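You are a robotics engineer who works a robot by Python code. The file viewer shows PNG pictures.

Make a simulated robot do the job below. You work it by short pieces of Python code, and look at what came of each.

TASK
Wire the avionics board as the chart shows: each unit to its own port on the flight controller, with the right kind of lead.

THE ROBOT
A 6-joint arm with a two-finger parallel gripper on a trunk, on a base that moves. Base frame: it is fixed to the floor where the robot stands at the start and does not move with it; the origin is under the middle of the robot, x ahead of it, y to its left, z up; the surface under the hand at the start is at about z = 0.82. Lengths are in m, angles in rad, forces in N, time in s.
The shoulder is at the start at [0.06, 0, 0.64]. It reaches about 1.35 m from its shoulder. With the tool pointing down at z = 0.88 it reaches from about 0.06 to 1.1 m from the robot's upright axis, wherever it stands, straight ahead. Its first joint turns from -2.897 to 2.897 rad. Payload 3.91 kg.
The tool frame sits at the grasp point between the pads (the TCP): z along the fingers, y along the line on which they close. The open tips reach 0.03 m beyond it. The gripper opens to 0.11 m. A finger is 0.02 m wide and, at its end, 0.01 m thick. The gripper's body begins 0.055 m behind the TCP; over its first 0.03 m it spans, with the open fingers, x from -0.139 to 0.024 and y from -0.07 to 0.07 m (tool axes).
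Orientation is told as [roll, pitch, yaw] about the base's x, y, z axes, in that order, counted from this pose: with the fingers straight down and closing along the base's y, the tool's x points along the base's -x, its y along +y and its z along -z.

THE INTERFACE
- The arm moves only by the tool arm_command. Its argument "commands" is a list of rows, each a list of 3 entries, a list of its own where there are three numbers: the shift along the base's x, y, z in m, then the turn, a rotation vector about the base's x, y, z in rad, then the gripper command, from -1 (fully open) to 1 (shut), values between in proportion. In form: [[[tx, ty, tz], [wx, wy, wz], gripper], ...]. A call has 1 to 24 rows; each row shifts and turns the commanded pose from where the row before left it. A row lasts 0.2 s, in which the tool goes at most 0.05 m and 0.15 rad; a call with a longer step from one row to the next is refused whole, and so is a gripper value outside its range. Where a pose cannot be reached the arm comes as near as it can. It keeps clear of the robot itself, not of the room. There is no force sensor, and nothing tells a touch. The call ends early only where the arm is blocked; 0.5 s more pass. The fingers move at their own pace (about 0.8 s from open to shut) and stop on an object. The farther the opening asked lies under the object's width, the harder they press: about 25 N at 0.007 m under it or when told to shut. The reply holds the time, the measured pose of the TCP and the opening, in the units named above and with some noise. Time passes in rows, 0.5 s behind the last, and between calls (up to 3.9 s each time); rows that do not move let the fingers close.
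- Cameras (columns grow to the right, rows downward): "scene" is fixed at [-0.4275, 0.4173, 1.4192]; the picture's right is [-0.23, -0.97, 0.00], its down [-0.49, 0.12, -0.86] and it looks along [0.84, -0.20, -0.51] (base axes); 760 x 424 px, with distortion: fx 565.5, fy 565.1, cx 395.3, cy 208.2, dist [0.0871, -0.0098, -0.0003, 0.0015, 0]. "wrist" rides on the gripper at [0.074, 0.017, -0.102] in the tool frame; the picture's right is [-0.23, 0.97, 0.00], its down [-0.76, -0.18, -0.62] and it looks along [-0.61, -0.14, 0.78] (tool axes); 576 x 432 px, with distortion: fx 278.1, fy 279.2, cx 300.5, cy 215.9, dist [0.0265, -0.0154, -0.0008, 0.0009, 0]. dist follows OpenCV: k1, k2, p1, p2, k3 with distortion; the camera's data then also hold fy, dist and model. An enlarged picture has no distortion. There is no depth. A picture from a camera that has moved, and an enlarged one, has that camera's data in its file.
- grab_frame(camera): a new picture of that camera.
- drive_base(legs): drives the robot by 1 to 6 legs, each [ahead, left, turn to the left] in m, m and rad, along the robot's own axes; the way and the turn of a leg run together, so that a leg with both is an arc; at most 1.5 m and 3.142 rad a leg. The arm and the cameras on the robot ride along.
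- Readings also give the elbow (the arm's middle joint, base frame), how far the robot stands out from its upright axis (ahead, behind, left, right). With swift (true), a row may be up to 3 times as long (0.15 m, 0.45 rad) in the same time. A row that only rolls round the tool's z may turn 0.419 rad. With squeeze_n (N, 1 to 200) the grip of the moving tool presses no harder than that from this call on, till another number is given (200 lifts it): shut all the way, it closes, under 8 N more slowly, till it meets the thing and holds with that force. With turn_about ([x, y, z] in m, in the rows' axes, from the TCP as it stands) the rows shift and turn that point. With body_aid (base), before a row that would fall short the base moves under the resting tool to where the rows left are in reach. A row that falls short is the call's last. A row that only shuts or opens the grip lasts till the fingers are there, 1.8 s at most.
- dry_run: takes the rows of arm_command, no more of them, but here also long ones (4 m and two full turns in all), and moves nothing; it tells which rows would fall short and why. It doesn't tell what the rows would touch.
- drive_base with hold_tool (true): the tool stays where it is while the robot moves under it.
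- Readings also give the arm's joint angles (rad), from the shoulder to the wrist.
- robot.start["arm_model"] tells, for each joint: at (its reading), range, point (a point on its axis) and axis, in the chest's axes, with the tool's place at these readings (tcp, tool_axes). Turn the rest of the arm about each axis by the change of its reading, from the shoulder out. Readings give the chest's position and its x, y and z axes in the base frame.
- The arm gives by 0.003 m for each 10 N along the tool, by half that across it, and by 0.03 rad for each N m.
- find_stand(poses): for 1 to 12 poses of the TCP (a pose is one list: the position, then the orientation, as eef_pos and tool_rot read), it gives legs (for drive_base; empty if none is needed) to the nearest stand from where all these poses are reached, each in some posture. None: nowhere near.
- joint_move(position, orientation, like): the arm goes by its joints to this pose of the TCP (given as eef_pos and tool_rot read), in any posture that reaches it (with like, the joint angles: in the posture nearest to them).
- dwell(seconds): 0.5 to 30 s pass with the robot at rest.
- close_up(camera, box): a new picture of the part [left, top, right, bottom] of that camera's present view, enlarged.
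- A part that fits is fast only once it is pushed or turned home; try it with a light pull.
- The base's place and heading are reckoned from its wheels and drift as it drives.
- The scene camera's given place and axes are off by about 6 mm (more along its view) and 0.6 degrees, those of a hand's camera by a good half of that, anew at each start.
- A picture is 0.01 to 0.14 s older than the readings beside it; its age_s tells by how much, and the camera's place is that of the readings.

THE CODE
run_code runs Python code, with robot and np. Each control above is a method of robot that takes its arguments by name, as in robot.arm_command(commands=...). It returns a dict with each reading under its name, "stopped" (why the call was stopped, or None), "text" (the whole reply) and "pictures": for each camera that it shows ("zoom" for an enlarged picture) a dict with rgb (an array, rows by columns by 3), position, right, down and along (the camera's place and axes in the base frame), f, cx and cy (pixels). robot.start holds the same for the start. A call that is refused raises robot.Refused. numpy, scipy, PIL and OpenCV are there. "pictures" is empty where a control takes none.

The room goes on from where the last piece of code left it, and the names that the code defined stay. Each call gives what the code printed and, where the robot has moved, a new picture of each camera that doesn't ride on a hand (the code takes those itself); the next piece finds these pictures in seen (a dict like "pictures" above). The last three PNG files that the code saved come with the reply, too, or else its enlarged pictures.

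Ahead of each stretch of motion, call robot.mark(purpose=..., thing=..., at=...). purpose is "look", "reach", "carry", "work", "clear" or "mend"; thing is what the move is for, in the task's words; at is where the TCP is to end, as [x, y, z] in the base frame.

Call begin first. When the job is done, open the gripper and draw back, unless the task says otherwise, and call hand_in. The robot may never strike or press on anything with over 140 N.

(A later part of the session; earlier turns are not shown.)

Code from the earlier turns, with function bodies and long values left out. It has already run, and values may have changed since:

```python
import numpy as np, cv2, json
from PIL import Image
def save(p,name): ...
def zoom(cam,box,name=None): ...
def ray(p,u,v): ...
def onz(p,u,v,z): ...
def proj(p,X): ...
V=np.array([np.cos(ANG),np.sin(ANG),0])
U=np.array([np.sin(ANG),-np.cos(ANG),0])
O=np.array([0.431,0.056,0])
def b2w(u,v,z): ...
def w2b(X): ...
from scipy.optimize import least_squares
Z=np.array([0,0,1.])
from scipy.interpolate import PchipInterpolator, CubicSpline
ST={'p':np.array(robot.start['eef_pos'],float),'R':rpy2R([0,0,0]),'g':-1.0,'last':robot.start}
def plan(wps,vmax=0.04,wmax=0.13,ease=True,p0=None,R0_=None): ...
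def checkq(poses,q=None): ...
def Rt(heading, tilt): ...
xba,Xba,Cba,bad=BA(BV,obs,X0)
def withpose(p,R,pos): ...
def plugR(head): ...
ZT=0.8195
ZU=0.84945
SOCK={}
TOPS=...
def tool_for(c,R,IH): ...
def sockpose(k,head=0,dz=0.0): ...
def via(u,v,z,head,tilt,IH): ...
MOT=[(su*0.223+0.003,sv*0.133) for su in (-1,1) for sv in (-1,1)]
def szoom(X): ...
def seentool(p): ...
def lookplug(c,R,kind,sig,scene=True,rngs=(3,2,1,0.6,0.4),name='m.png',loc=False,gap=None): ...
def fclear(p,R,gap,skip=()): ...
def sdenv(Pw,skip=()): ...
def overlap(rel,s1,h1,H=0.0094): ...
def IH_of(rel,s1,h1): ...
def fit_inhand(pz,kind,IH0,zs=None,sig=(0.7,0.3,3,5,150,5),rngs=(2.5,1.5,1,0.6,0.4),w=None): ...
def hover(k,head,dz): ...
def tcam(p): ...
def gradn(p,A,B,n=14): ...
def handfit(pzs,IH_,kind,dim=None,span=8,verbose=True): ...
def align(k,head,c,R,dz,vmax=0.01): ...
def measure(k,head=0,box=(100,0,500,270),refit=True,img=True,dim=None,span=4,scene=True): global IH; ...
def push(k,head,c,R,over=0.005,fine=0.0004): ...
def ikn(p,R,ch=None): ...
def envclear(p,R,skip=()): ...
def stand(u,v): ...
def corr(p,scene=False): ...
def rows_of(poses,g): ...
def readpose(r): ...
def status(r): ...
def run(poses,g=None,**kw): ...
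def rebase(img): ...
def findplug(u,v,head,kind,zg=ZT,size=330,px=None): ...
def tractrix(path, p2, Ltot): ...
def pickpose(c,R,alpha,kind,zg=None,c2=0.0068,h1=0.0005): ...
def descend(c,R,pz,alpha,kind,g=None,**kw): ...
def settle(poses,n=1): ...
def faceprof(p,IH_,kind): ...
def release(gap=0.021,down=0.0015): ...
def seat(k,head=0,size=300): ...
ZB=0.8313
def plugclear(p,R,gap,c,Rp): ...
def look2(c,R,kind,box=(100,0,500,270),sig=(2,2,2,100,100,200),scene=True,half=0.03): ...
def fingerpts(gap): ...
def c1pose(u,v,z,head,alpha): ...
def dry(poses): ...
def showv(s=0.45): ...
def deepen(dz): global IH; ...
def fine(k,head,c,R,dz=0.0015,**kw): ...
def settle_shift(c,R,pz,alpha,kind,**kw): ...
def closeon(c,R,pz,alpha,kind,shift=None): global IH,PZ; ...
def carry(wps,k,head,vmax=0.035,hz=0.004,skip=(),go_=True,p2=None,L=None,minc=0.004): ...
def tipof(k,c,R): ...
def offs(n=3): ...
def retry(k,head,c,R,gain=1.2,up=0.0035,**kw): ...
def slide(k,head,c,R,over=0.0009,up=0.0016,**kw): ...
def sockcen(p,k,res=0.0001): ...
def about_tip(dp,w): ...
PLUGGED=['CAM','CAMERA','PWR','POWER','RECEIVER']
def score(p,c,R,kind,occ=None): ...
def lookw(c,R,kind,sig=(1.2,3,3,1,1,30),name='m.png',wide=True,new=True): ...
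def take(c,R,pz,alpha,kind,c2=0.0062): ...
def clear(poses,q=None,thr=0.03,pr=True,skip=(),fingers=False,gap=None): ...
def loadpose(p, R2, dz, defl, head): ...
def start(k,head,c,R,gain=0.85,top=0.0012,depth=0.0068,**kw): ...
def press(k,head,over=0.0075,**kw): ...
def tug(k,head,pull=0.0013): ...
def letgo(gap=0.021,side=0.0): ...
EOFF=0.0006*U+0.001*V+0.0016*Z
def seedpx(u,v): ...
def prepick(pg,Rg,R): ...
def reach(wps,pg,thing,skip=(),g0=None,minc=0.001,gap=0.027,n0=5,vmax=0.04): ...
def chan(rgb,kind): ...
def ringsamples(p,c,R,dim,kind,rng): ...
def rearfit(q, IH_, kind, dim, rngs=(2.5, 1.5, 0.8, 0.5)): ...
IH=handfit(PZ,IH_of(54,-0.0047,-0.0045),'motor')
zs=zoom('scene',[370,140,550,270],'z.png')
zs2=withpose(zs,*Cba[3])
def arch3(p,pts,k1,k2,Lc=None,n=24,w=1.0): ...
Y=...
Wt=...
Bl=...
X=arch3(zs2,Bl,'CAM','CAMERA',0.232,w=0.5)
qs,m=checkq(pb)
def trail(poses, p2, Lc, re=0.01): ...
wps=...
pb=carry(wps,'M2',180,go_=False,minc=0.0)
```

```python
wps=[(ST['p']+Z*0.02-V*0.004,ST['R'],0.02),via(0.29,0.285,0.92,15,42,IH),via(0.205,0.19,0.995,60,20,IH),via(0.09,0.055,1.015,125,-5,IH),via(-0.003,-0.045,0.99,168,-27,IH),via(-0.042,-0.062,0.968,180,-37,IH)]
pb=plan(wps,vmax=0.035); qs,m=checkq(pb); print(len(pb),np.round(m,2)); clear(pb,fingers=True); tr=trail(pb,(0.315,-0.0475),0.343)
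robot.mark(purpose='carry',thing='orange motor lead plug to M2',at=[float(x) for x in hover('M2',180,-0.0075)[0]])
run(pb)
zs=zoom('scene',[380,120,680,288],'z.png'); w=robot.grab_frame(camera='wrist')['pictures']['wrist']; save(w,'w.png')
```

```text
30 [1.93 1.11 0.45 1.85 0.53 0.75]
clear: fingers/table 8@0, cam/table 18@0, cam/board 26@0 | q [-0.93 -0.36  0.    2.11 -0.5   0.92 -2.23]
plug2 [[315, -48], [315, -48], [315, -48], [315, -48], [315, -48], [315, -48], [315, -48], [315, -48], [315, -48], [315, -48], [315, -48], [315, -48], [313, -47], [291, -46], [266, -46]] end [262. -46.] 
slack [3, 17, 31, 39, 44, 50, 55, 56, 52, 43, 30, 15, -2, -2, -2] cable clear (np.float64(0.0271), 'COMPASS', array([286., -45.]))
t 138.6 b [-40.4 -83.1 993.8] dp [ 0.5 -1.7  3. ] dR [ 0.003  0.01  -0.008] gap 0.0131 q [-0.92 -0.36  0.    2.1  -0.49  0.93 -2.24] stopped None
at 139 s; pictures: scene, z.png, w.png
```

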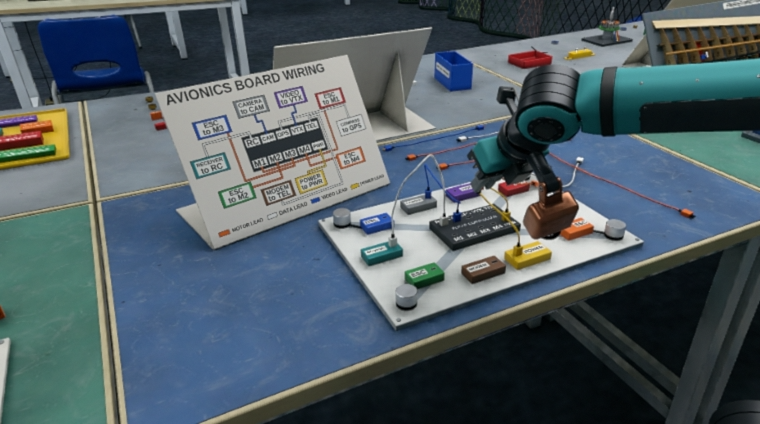

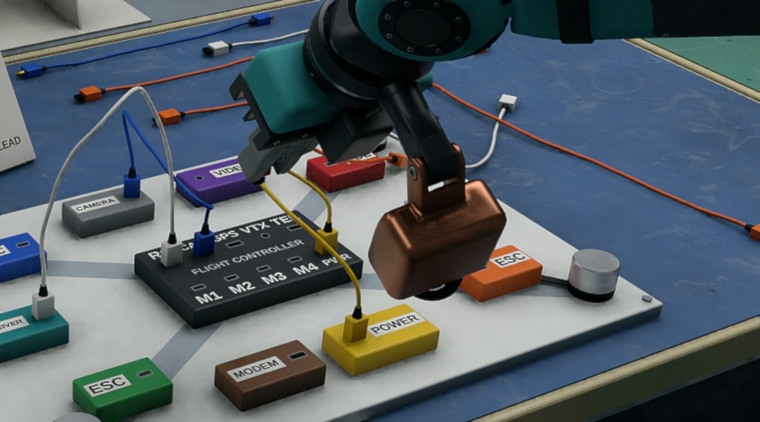

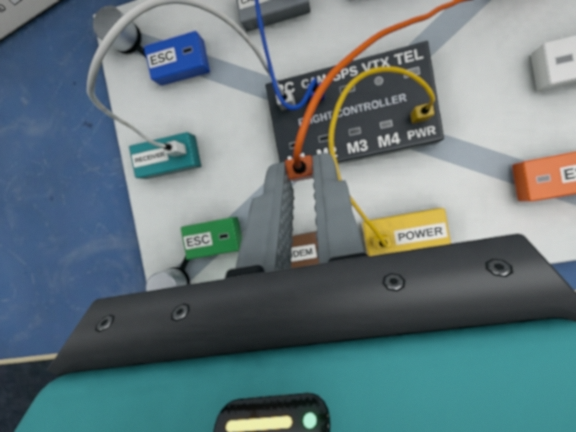

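```python
zs=zoom('scene',[470,130,620,214]); im=Image.fromarray(zs['rgb']); im.resize((1520,844),Image.LANCZOS).save('z.png')
zw=zoom('wrist',[340,0,576,177]); im=Image.fromarray(zw['rgb']); im.resize((1152,864),Image.LANCZOS).save('w.png')
s=robot.grab_frame(camera='scene')['pictures']['scene']; Image.fromarray(s['rgb']).resize((1520,848),Image.LANCZOS).save('s.png')
```

```text
at 139 s; pictures: z.png, w.png, s.png
```

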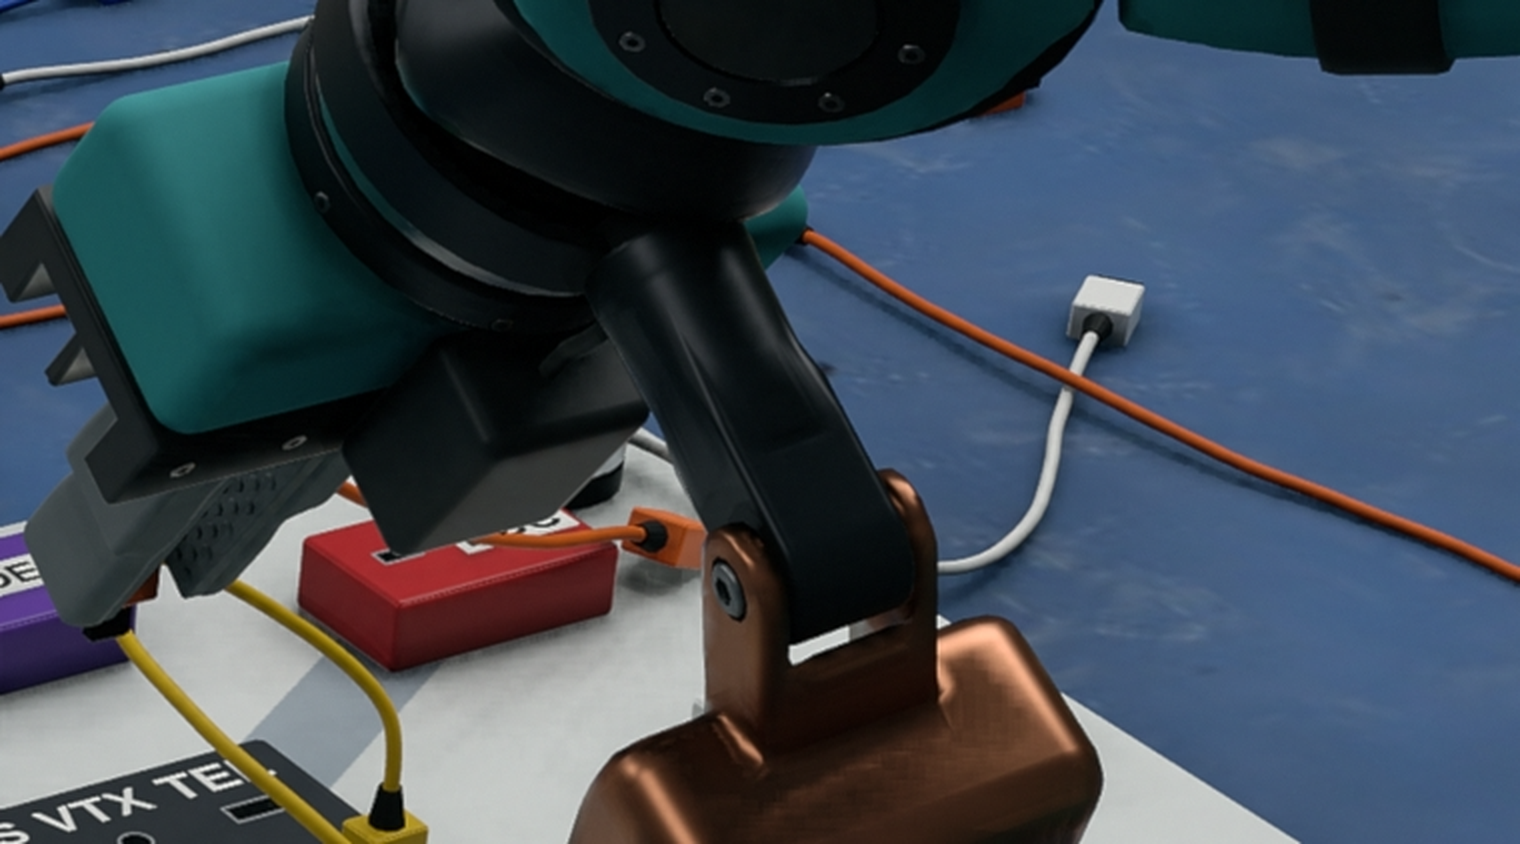

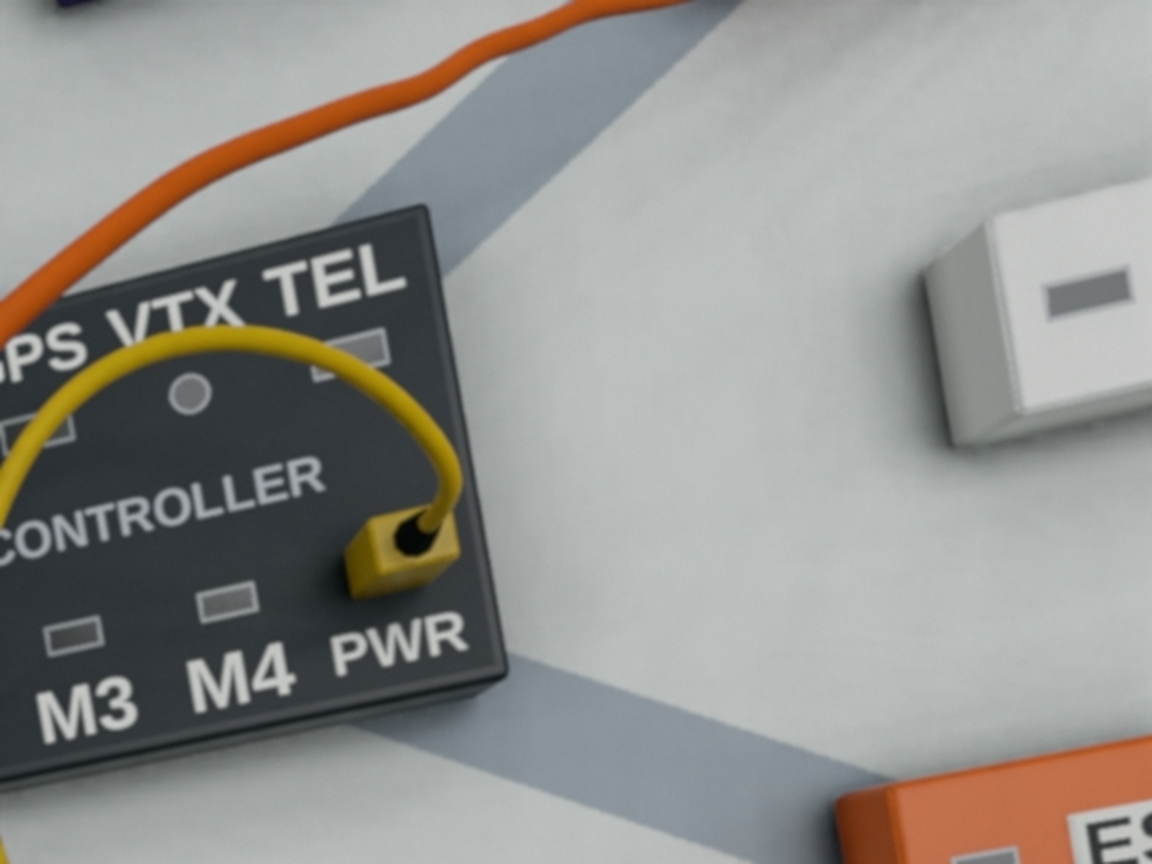

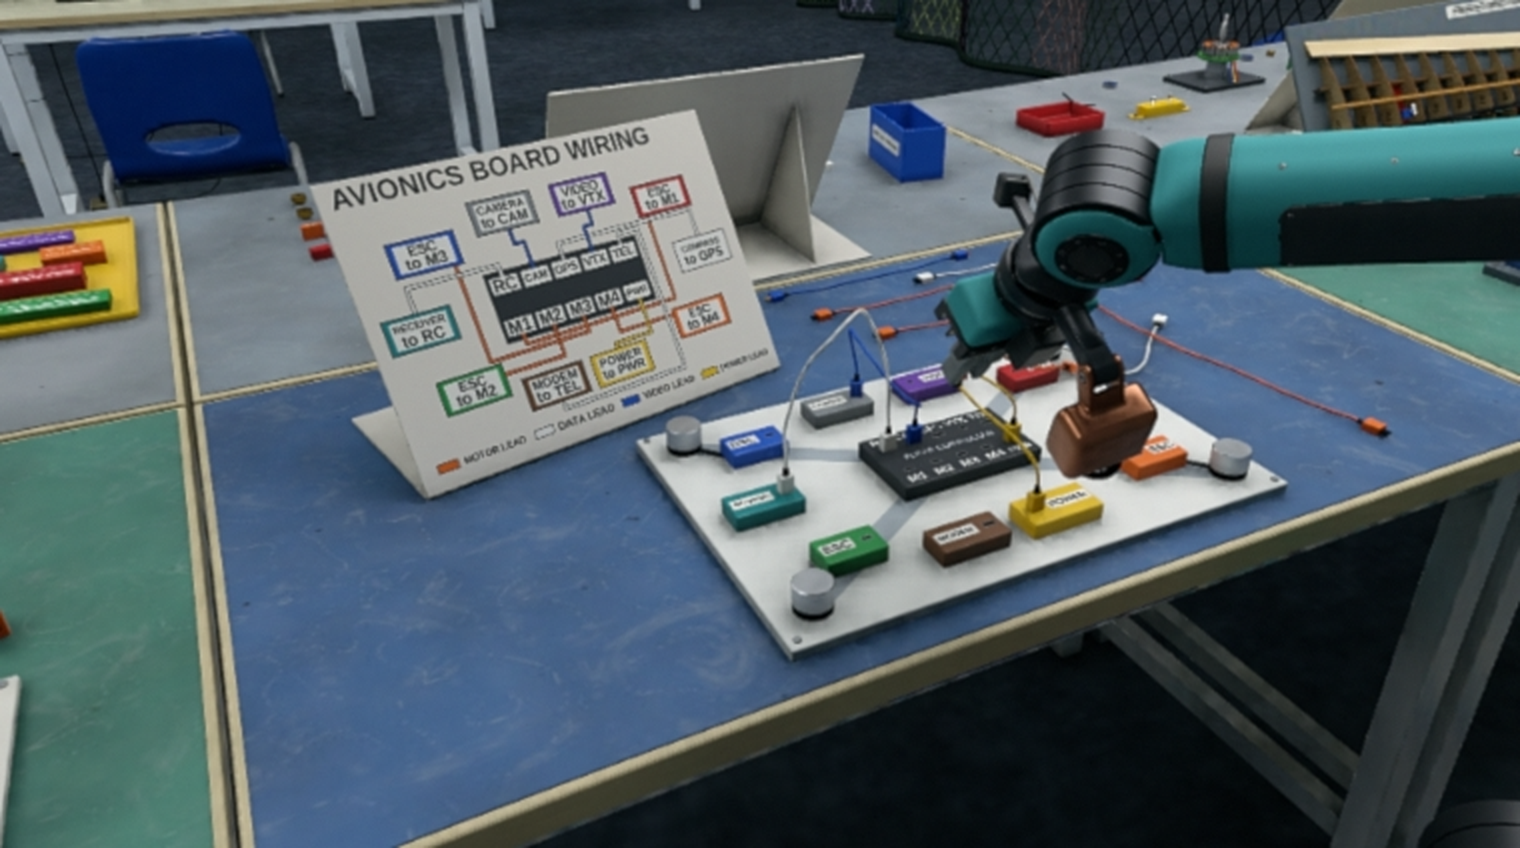

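```python
zq=withpose(zs,*Cba[3])
for nm,(x,y),z in [('plug2 rear',(650,537),ZB+0.008),('white R',(1107,310),ZT+0.005),('w1',(1075,385),ZT+0.002),('w2',(1040,500),ZT+0.002),('w3',(990,555),ZT+0.002),('w4',(940,567),ZT+0.002),('w5',(670,460),ZB+0.002),('w6',(640,435),ZB+0.002),('D far rel',(805,237),ZT+0.005),('cable',(540,540),ZU+0.002)]:
    print(nm,np.round(w2b(onz(zq,x/2,y/2,z))*1e3))
z2=szoom(b2w(0.205,0.07,ZB)); u_,v_=proj(z2,b2w(0.21,0.07,ZB+0.005))[0]
Image.fromarray(z2['rgb']).crop((int(u_-100),int(v_-70),int(u_+100),int(v_+70))).resize((1200,840),Image.LANCZOS).save('z.png')
```

```text
plug2 rear [217.  90. 839.]
white R [411. 155. 824.]
w1 [380. 131. 822.]
w2 [332.  89. 822.]
w3 [303.  74. 822.]
w4 [289.  74. 822.]
w5 [253. 126. 833.]
w6 [255. 140. 833.]
D far rel [374. 221. 824.]
cable [179.  82. 851.]
at 139 s; pictures: z.png
```

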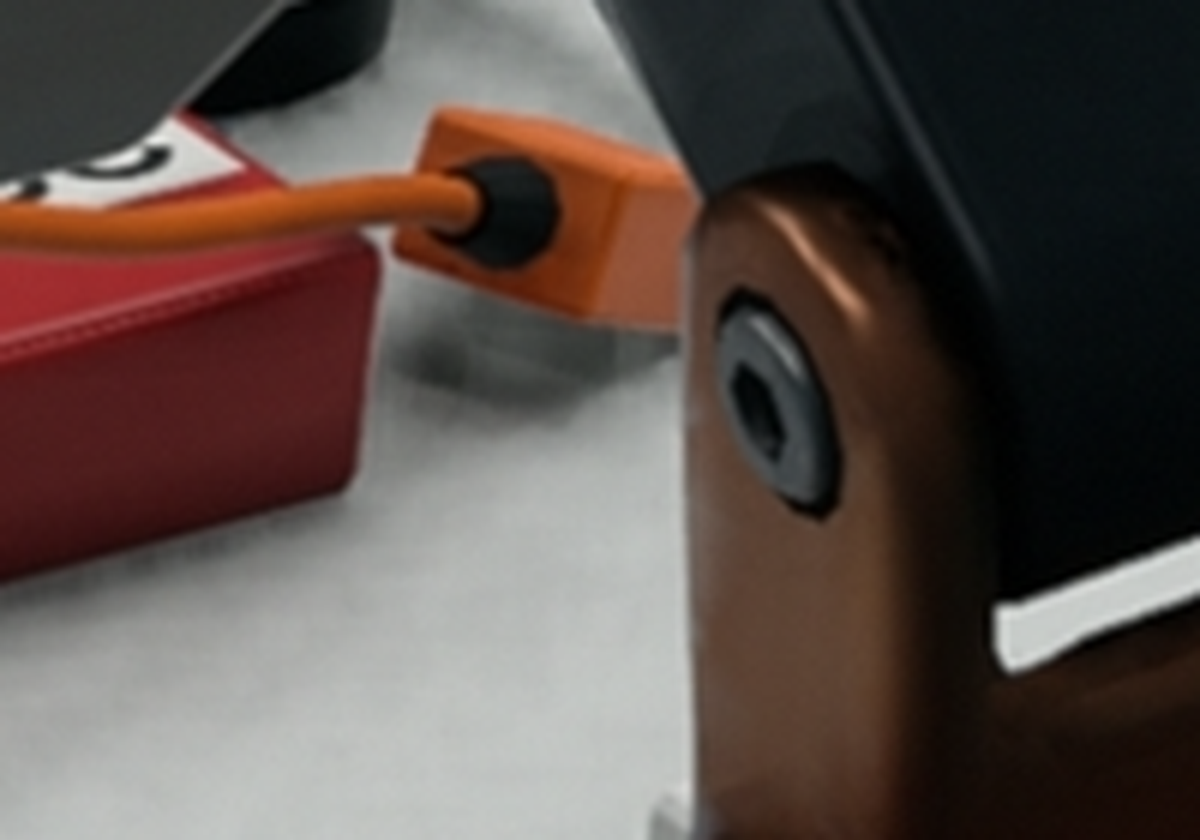

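```python
wps=[via(-0.062,-0.130,0.958,180,-37,IH)]
pb=plan(wps,vmax=0.025); qs,m=checkq(pb); print(len(pb),np.round(m,2)); clear(pb,fingers=True)
robot.mark(purpose='mend',thing='draw the orange lead\'s trailing plug off the red ESC',at=[float(x) for x in wps[-1][0]])
run(pb)
z2=szoom(b2w(0.2,0.06,ZB)); Image.fromarray(z2['rgb']).resize((1520,844),Image.LANCZOS).save('z.png')
w=robot.grab_frame(camera='wrist')['pictures']['wrist']; save(w,'w.png')
```

```text
4 [1.76 1.05 0.39 2.29 1.   0.8 ]
clear:  | q [-1.1  -0.42  0.    2.17 -0.57  1.01 -2.06]
t 140.1 b [ -59.5 -152.4  985.7] dp [-0.6 -3.   4.9] dR [ 0.001  0.006 -0.004] gap 0.0131 q [-1.09 -0.42  0.    2.17 -0.56  1.02 -2.07] stopped None
at 140 s; pictures: scene, z.png, w.png
```

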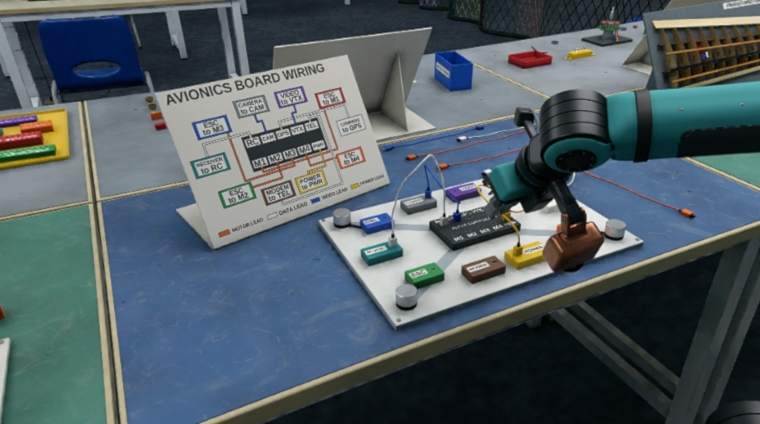

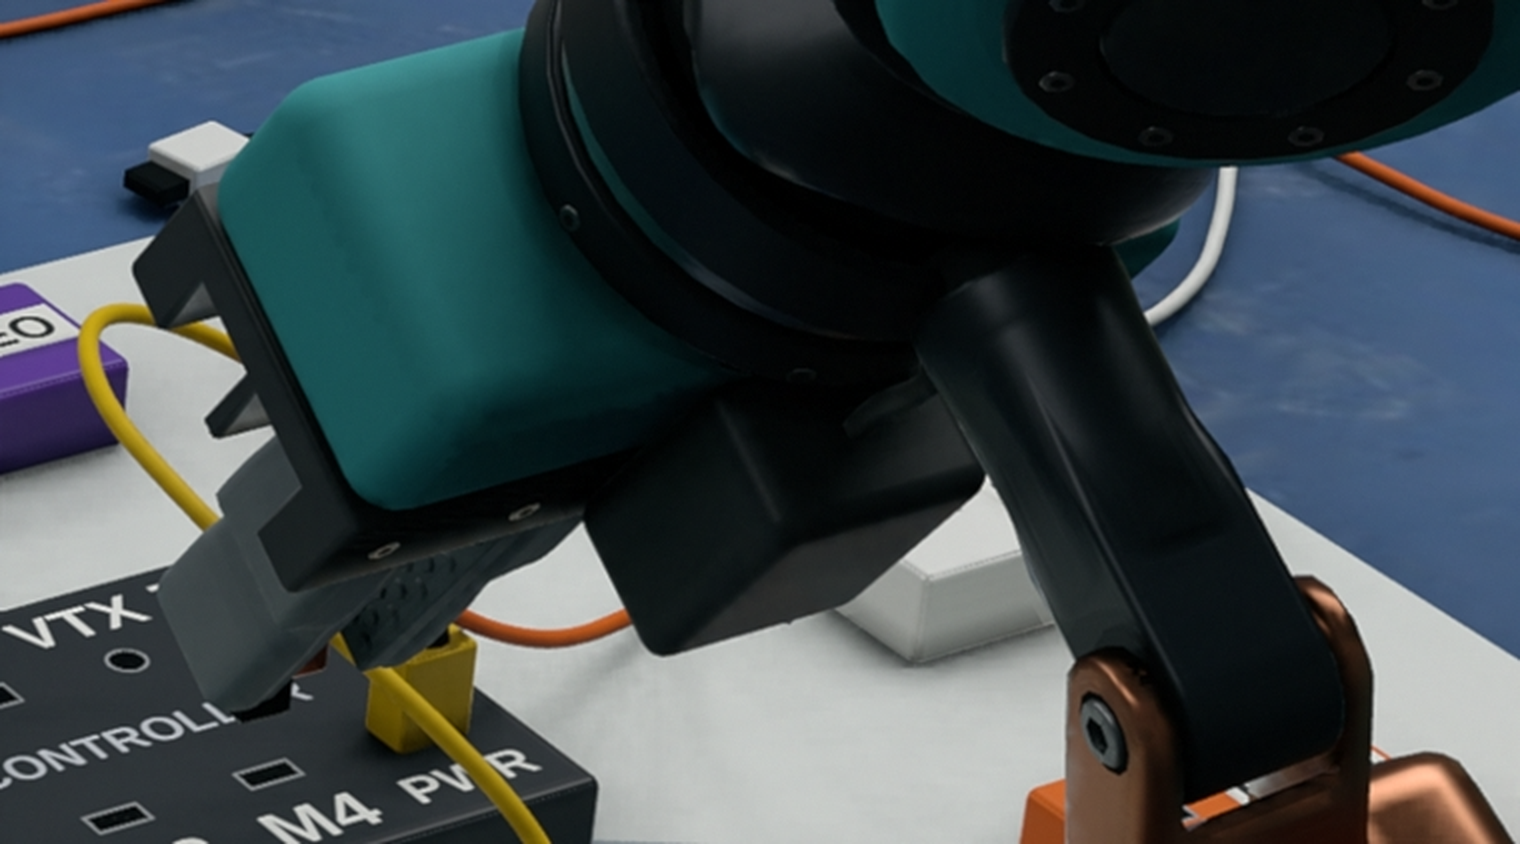

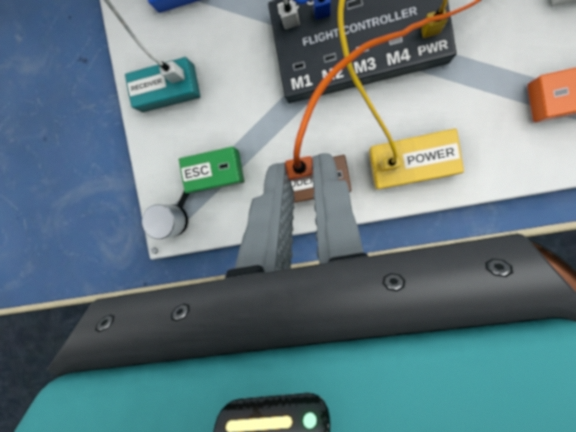

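```python
wps=[via(-0.064,-0.075,0.925,180,-37,IH),via(-0.056,-0.042,0.897,180,-37,IH)]
pb=plan(wps,vmax=0.03); qs,m=checkq(pb); print(len(pb),np.round(m,2)); clear(pb,fingers=True)
robot.mark(purpose='carry',thing='orange motor lead plug to M2',at=[float(x) for x in hover('M2',180,-0.0075)[0]])
run(pb)
z2=szoom(b2w(0.15,0.03,ZB)); Image.fromarray(z2['rgb']).resize((1520,844),Image.LANCZOS).save('z.png')
w=robot.grab_frame(camera='wrist')['pictures']['wrist']; Image.fromarray(w['rgb']).resize((1152,864),Image.LANCZOS).save('w.png')
```

```text
5 [1.79 1.07 0.37 2.29 1.03 0.86]
clear:  | q [-0.92 -0.29  0.    2.2  -0.57  0.79 -2.14]
t 141.6 b [-55.4 -64.1 923.7] dp [-0.8 -1.   3.9] dR [-0.001  0.006 -0.005] gap 0.0131 q [-0.92 -0.29  0.    2.19 -0.56  0.8  -2.15] stopped None
at 142 s; pictures: scene, z.png, w.png
```

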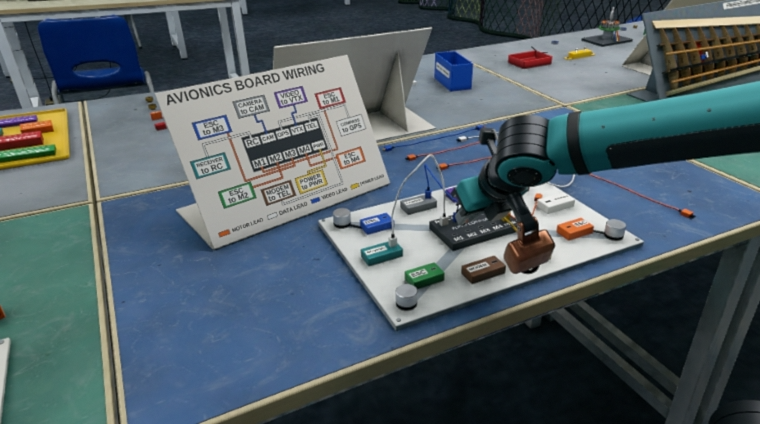

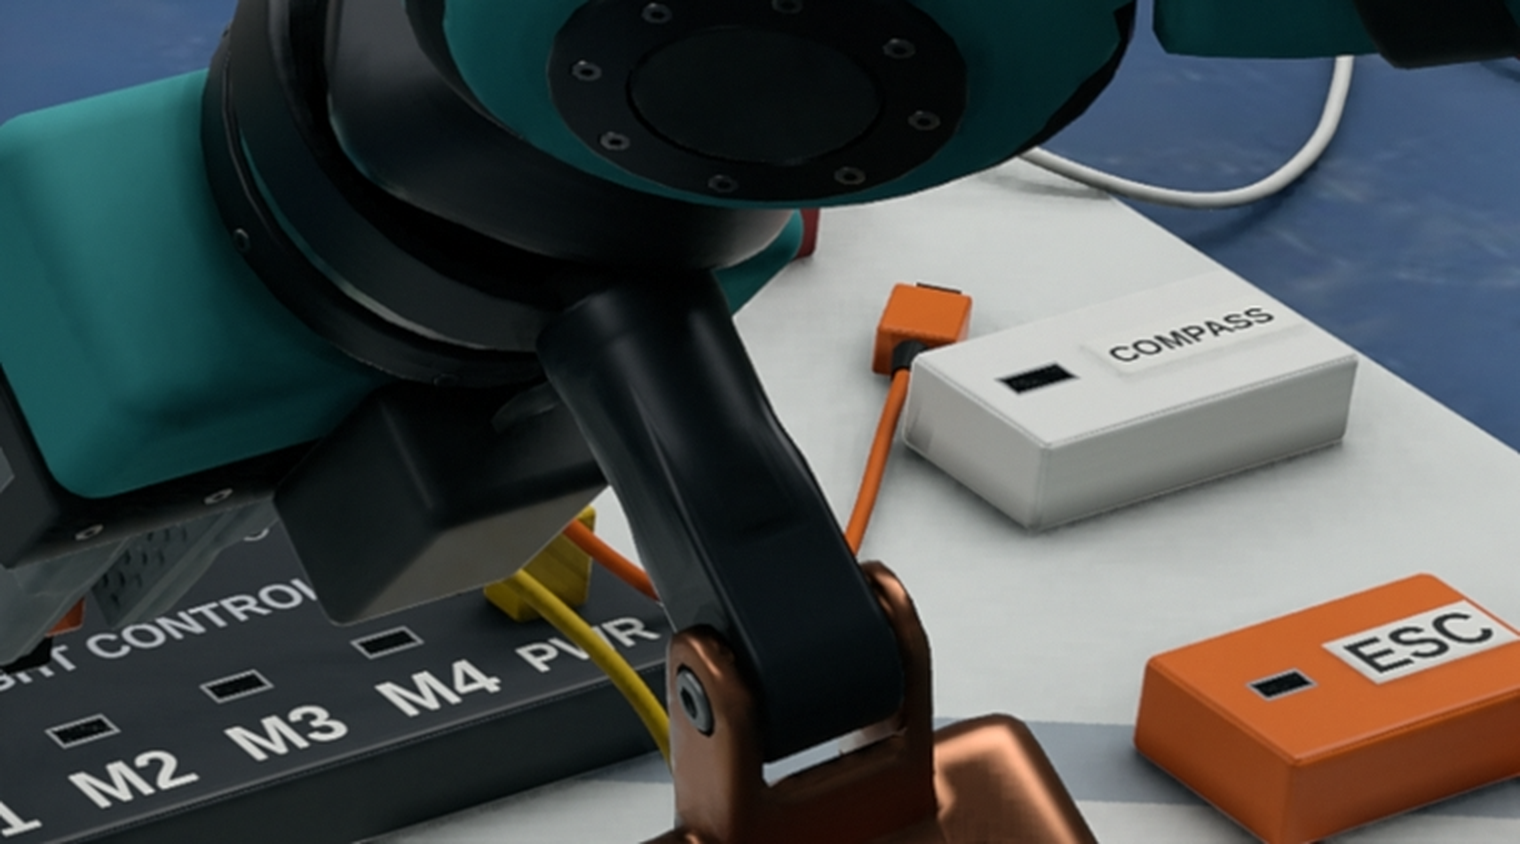

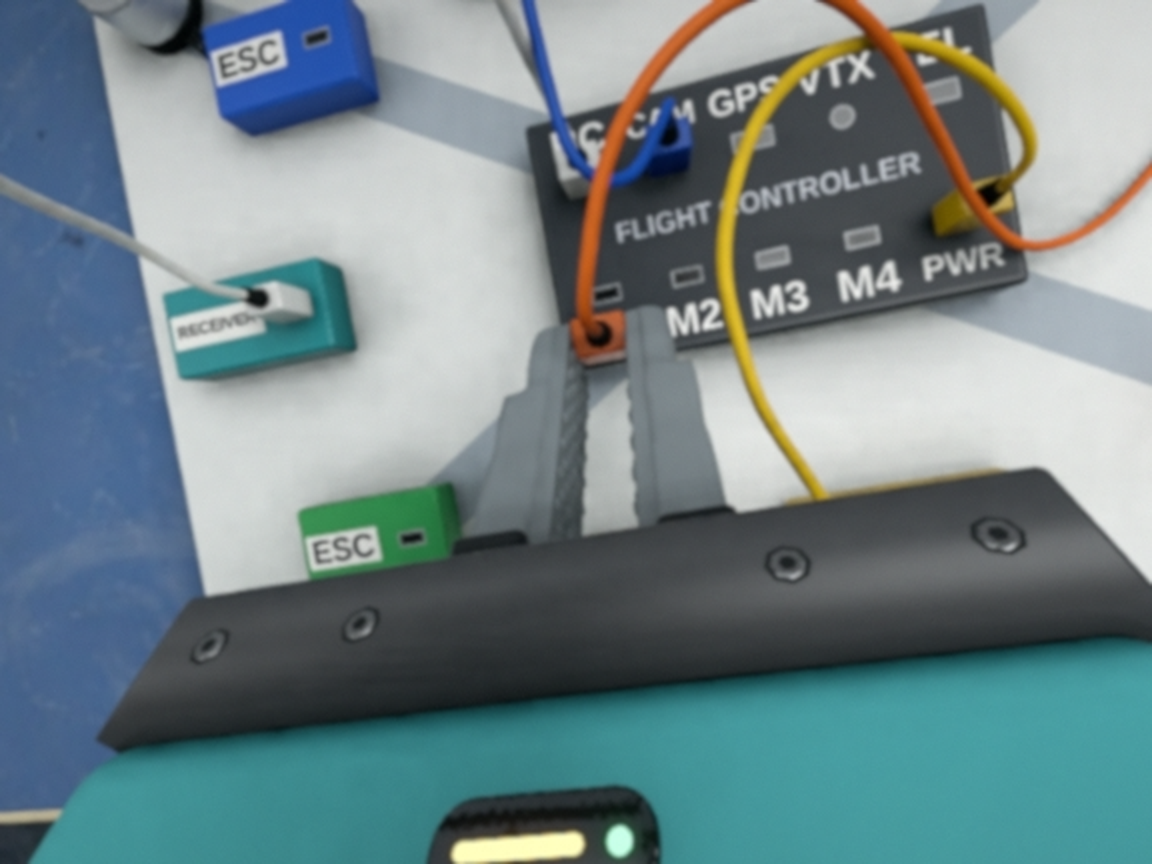

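```python
c2_=onz(z2,924/2,328/2,ZB+0.005); print(np.round(w2b(c2_)*1e3,1))
cP,RP,im=findplug(*w2b(c2_)[:2],-42,'motor',zg=ZB); Image.fromarray(im).save('m.png')
PLUGGED.append('M2')
for hh in (-40,-55,-65,-75,-85):
    for al in (50,46,42):
        pg,Rg=pickpose(cP,plugR(hh),al,'motor',c2=0.0063); print(hh,al,envclear(pg,Rg),'|',fclear(pg,Rg,0.022),plugclear(pg,Rg,0.022,cP,RP))
PLUGGED.remove('M2')
```

```text
[191.3  39.6 836.3]
fit n [58] [15] med 0.113 inl 0.77 dx [ -2.41   0.66  -0.     0.06   0.08 -95.52] sd [0.13 0.07 0.01 1.   1.   9.01] dr 0.09 
motor [189.2  38.2 836.3] [-47.5   0.    0. ]
-40 50 cam/FC 12, cam/POWER 19 | COMPASS -6.1 board 0.5 table 12.3 [2.9 3.8]
-40 46 cam/FC 20, cam/POWER 25 | COMPASS -5.5 board 0.5 table 12.3 [2.9 3.7]
-40 42 cam/FC 28, cam/plug_PWR 28 | COMPASS -5.7 board 0.5 table 12.3 [2.9 3.7]
-55 50 cam/plug_PWR 0, cam/FC 3 | COMPASS -6.1 board 0.5 table 12.3 [3.8 2.9]
-55 46 cam/plug_PWR -0, cam/FC 13 | COMPASS -5.7 board 0.5 table 12.3 [3.7 2.9]
-55 42 cam/plug_PWR 2, cam/FC 23 | COMPASS -5.8 board 0.5 table 12.3 [3.7 2.9]
-65 50 cam/plug_PWR 3, cam/FC 3 | COMPASS -5.3 board 0.5 table 12.3 [3.  1.6]
-65 46 cam/plug_PWR 3, cam/FC 13 | COMPASS -5.1 board 0.5 table 12.3 [2.9 1.6]
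-65 42 cam/plug_PWR 5, cam/FC 23 | COMPASS -4.8 board 0.5 table 12.3 [2.8 1.6]
-75 50 cam/FC 3, cam/board 22 | COMPASS -3.7 board 0.5 table 12.3 [2.1 0.7]
-75 46 cam/FC 13, cam/plug_PWR 23 | COMPASS -3.7 board 0.5 table 12.3 [1.9 0.6]
-75 42 cam/FC 23, cam/plug_PWR 25 | COMPASS -3.3 board 0.5 table 12.3 [1.7 0.5]
-85 50 cam/FC 3, cam/board 22 | COMPASS -0.9 board 0.5 table 12.3 [ 1.  -1.1]
-85 46 cam/FC 13, cam/board 32 | COMPASS -0.8 board 0.5 table 12.3 [ 0.7 -0.9]
-85 42 cam/FC 23, cam/plug_CAM 38 | COMPASS -0.7 board 0.5 table 12.3 [ 0.6 -1.1]
at 142 s; pictures: m.png
```

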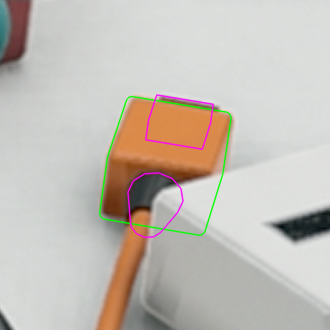

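```python
pb=carry([],'M2',180,minc=0.002,vmax=0.02)
c,R=measure('M2',180)
```

```text
5 [1.96 1.18 0.33 2.3  1.23 0.79]
clear: fingers/FC 12@4, copper/MODEM 16@4, copper/board 18@4, copper/POWER 18@4, copper/plug_POWER 26@4, copper/table 29@4 | q [-0.84 -0.28  0.    2.24 -0.56  0.7  -2.19]
seated: copper/MODEM 8, copper/board 9
t 143.0 b [-25.9 -42.8 893.6] dp [ 0.4 -1.3  2.5] dR [-0.001  0.006 -0.003] gap 0.0131 q [-0.83 -0.28  0.    2.23 -0.55  0.71 -2.21] stopped None
loc n 86 med 0.046 inl 0.97 dx [-0.83  0.23  0.64  2.18  2.11  4.43] sd [0.09 0.11 0.16 1.78 1.93 0.59]
ring n 31 med 0.05 dr -0.05 rel cands [(np.float64(52.6), 2.43), (np.float64(49.4), 0.05), (np.float64(49.8), 0.04)]
C1 in plug axes (mm) [-4.88 -0.22 -4.82] tilt 52.6 y-axis [-0.  1. -0.]
tip-socket (u,v,z) mm [ 1.55 -0.82  4.58] rot err mrad (u,v,z) [-13.   2.   3.]
at 143 s; pictures: scene, m.png
```

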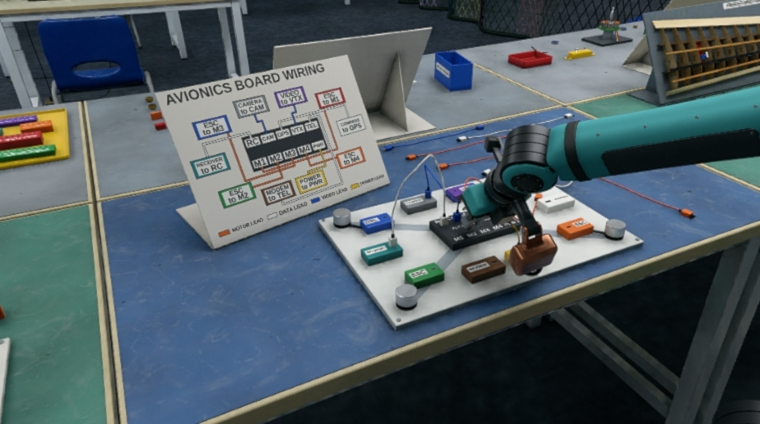

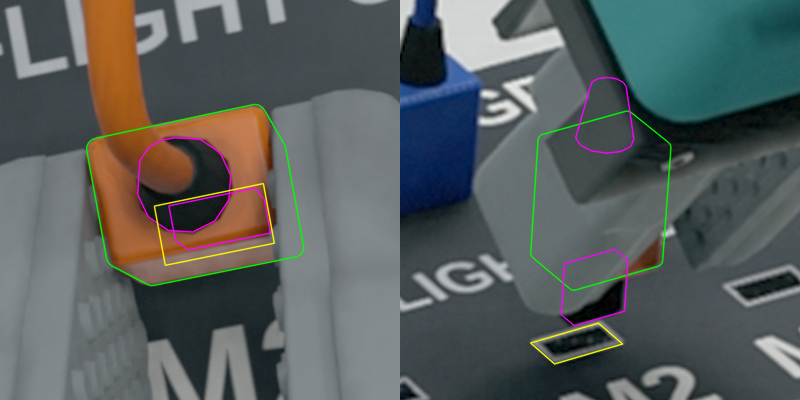

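```python
c,R=start('M2',180,c,R)
if tipof('M2',c,R)[2]<-1.5: c,R=press('M2',180)
```

```text
t 144.4 b [-29.1 -44.3 887. ] dp [-2.7 -0.3  7.3] dR [-0.    -0.003 -0.008] gap 0.0131 q [-0.84 -0.27  0.    2.25 -0.58  0.7  -2.15] stopped None
loc n 85 med 0.046 inl 0.95 dx [-1.28  0.52 -0.81  2.26  2.47  3.77] sd [0.08 0.1  0.15 1.71 1.86 0.6 ]
ring n 31 med 0.05 dr -0.03 rel cands [(np.float64(54.0), 0.6), (np.float64(54.7), 0.58), (np.float64(54.3), 0.56), (np.float64(52.7), 0.26)]
C1 in plug axes (mm) [-4.77 -0.18 -4.86] tilt 54.0 y-axis [-0.  1.  0.]
tip-socket (u,v,z) mm [ 0.21 -0.44 -3.27] rot err mrad (u,v,z) [23. -1. -6.]
 off [ 2.18 -1.19  5.72] [ 2.4  1.1 -2.4]
t 145.5 b [-29.3 -42.9 882.3] dp [-2.2  0.  10.7] dR [ 0.001 -0.004 -0.009] gap 0.0128 q [-0.84 -0.27  0.    2.25 -0.58  0.69 -2.16] stopped None
loc n 84 med 0.047 inl 0.98 dx [-0.61 -0.15  0.2   1.21  2.08  4.54] sd [0.07 0.09 0.15 1.67 1.85 0.6 ]
ring n 31 med 0.05 dr -0.04 rel cands [(np.float64(54.6), 1.52), (np.float64(56.8), 0.34), (np.float64(51.4), 0.04), (np.float64(51.2), 0.04)]
C1 in plug axes (mm) [-4.71 -0.09 -4.79] tilt 54.6 y-axis [-0.  1. -0.]
tip-socket (u,v,z) mm [-0.29 -0.   -7.56] rot err mrad (u,v,z) [27. -0. -5.]
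 off [ 1.77 -1.61  9.71] [ 4.   2.3 -2. ]
at 145 s; pictures: scene, m.png
```

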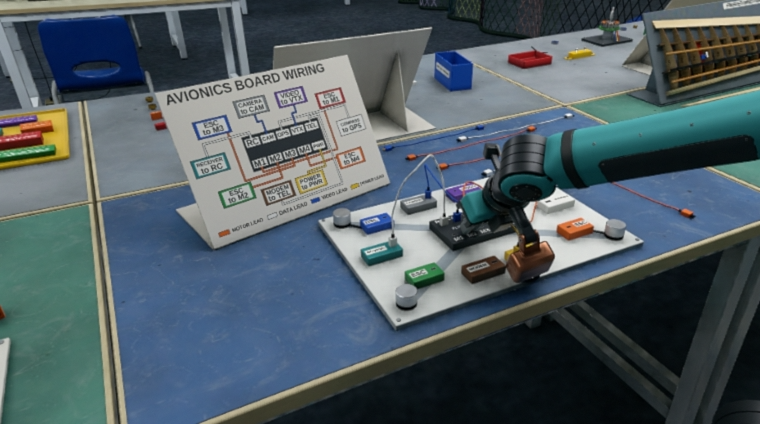

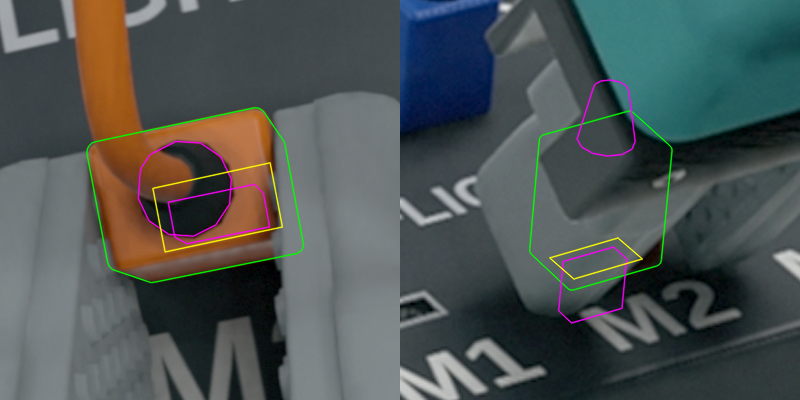

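```python
c,R=tug('M2',180)
assert tipof('M2',c,R)[2]<-6.8
PLUGGED.append('M2'); letgo(0.021)
z2=szoom(b2w(0.15,0.03,ZB)); Image.fromarray(z2['rgb']).resize((1520,844),Image.LANCZOS).save('z.png')
w=robot.grab_frame(camera='wrist')['pictures']['wrist']; Image.fromarray(w['rgb']).resize((1152,864),Image.LANCZOS).save('w.png')
```

```text
t 146.2 b [-29.5 -43.2 882.1] dp [-0.4  0.6  2.1] dR [-0.004  0.007 -0.009] gap 0.0128 q [-0.85 -0.27  0.    2.26 -0.6   0.69 -2.14] stopped None
loc n 72 med 0.035 inl 0.96 dx [-1.32  0.22 -0.03  1.18  1.05  3.55] sd [0.08 0.1  0.17 1.99 2.11 0.68]
C1 in plug axes (mm) [-4.71 -0.09 -4.79] tilt 54.6 y-axis [-0.  1. -0.]
tip-socket (u,v,z) mm [-0.28  0.04 -7.52] rot err mrad (u,v,z) [37. -5. -7.]
rose 0.04
 off [ 1.78 -0.13  0.86] [-6.3 -2.  -4. ]
t 147.0 b [-28.5 -44.9 880.4] dp [-2.2 -0.8  1.7] dR [-0.002  0.003 -0.008] gap 0.021 q [-0.85 -0.27  0.    2.26 -0.6   0.69 -2.14] stopped None
at 147 s; pictures: scene, m.png, z.png, w.png
```

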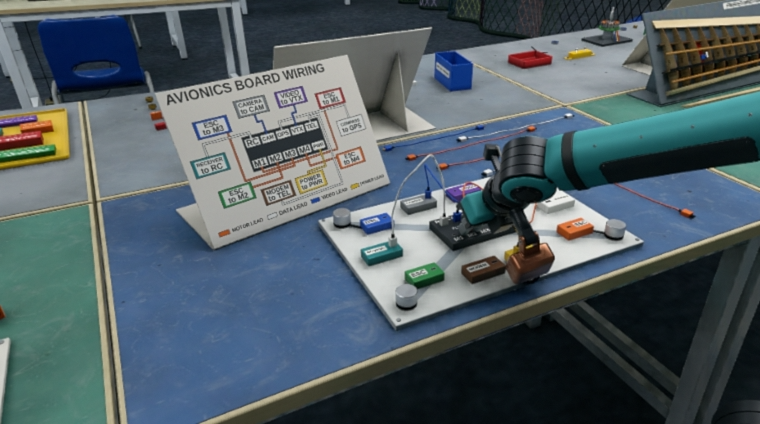

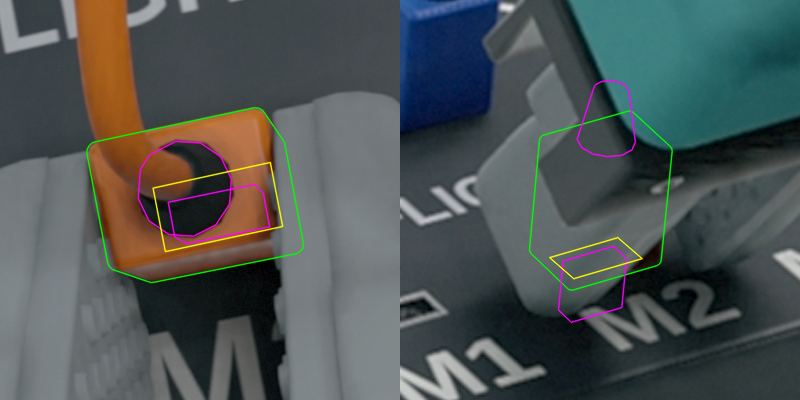

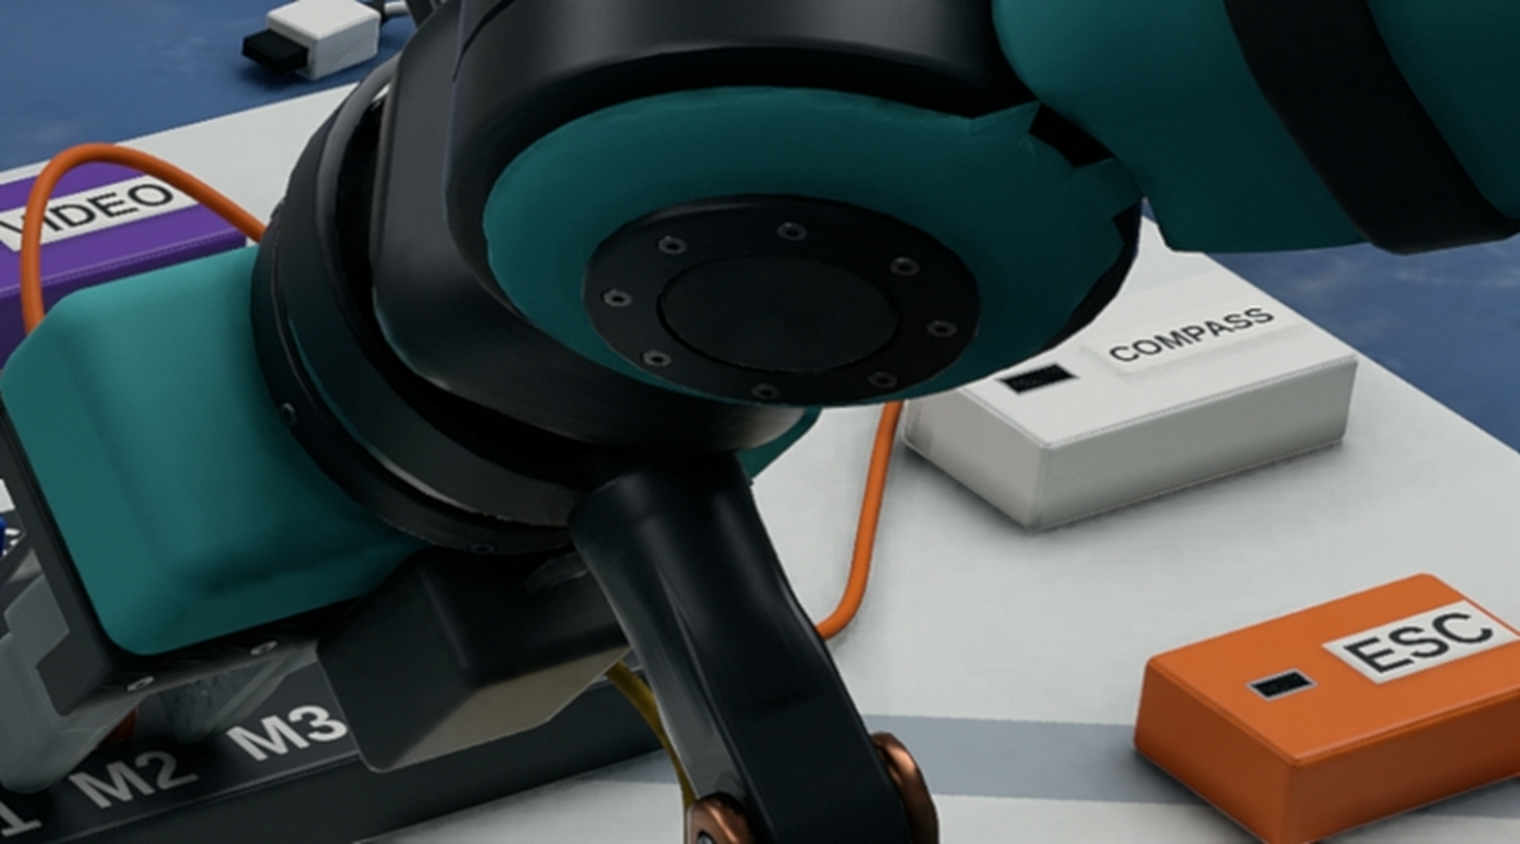

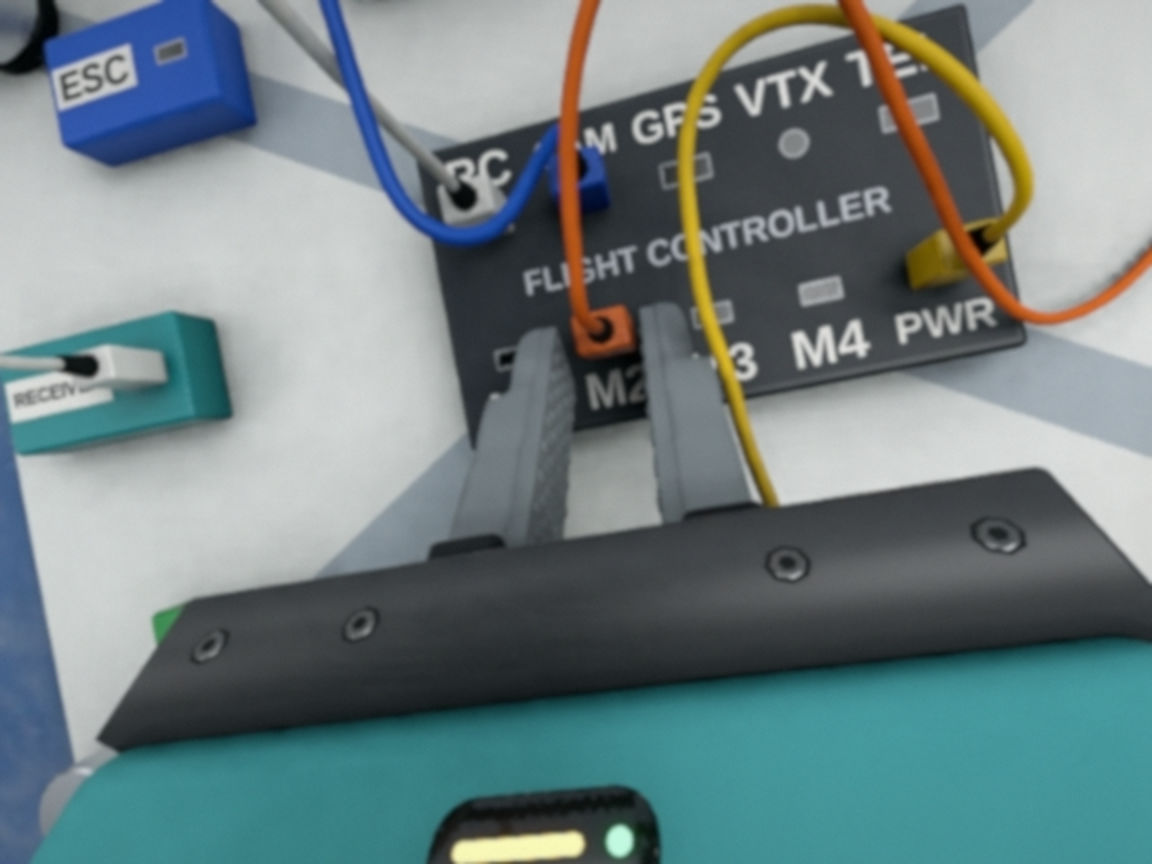

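```python
cP=b2w(0.191,0.040,ZB+0.005); RP=plugR(-44)
pg,Rg=pickpose(cP,RP,46,'motor',c2=0.0063)
T=lambda u,v,z,h,t: (b2w(u,v,z),Rt(h,t))
wps=[(ST['p']-ST['R'][:,2]*0.04,ST['R'],0.02),T(-0.015,-0.095,0.99,165,-25),T(0.06,-0.08,1.035,95,-2),T(0.15,-0.02,1.0,15,20),(pg+Z*0.055-EOFF,Rg,0.03)]
r=reach(wps,pg,'other plug of the orange lead on M2',skip=('plug_M2',),gap=0.023)
im=seat('M2',180); z2=szoom(b2w(0.15,0.03,ZB)); Image.fromarray(np.hstack([z2['rgb'],np.pad(im,((0,122),(0,0),(0,0)))])).save('z.png')
w=robot.grab_frame(camera='wrist')['pictures']['wrist']; Image.fromarray(w['rgb']).resize((1152,864),Image.LANCZOS).save('w.png')
```

```text
36 [1.97 1.13 0.31 1.96 0.49 0.84]
clear: fingers/FC 7@0, copper/board 15@0, copper/MODEM 16@0, copper/POWER 21@0, copper/table 23@0, fingers/board 26@0 | q [-0.54 -0.22  0.    2.19 -0.9   0.94  1.54]
t 155.5 b [175.1  21.9 916. ] dp [-1.1 -0.4  2.7] dR [ 0.005 -0.006 -0.004] gap 0.0231 q [-0.54 -0.22  0.    2.19 -0.9   0.94  1.55] stopped None
M2 face height -0.08 [0.04 0.01]
at 155 s; pictures: scene, z.png, w.png
```

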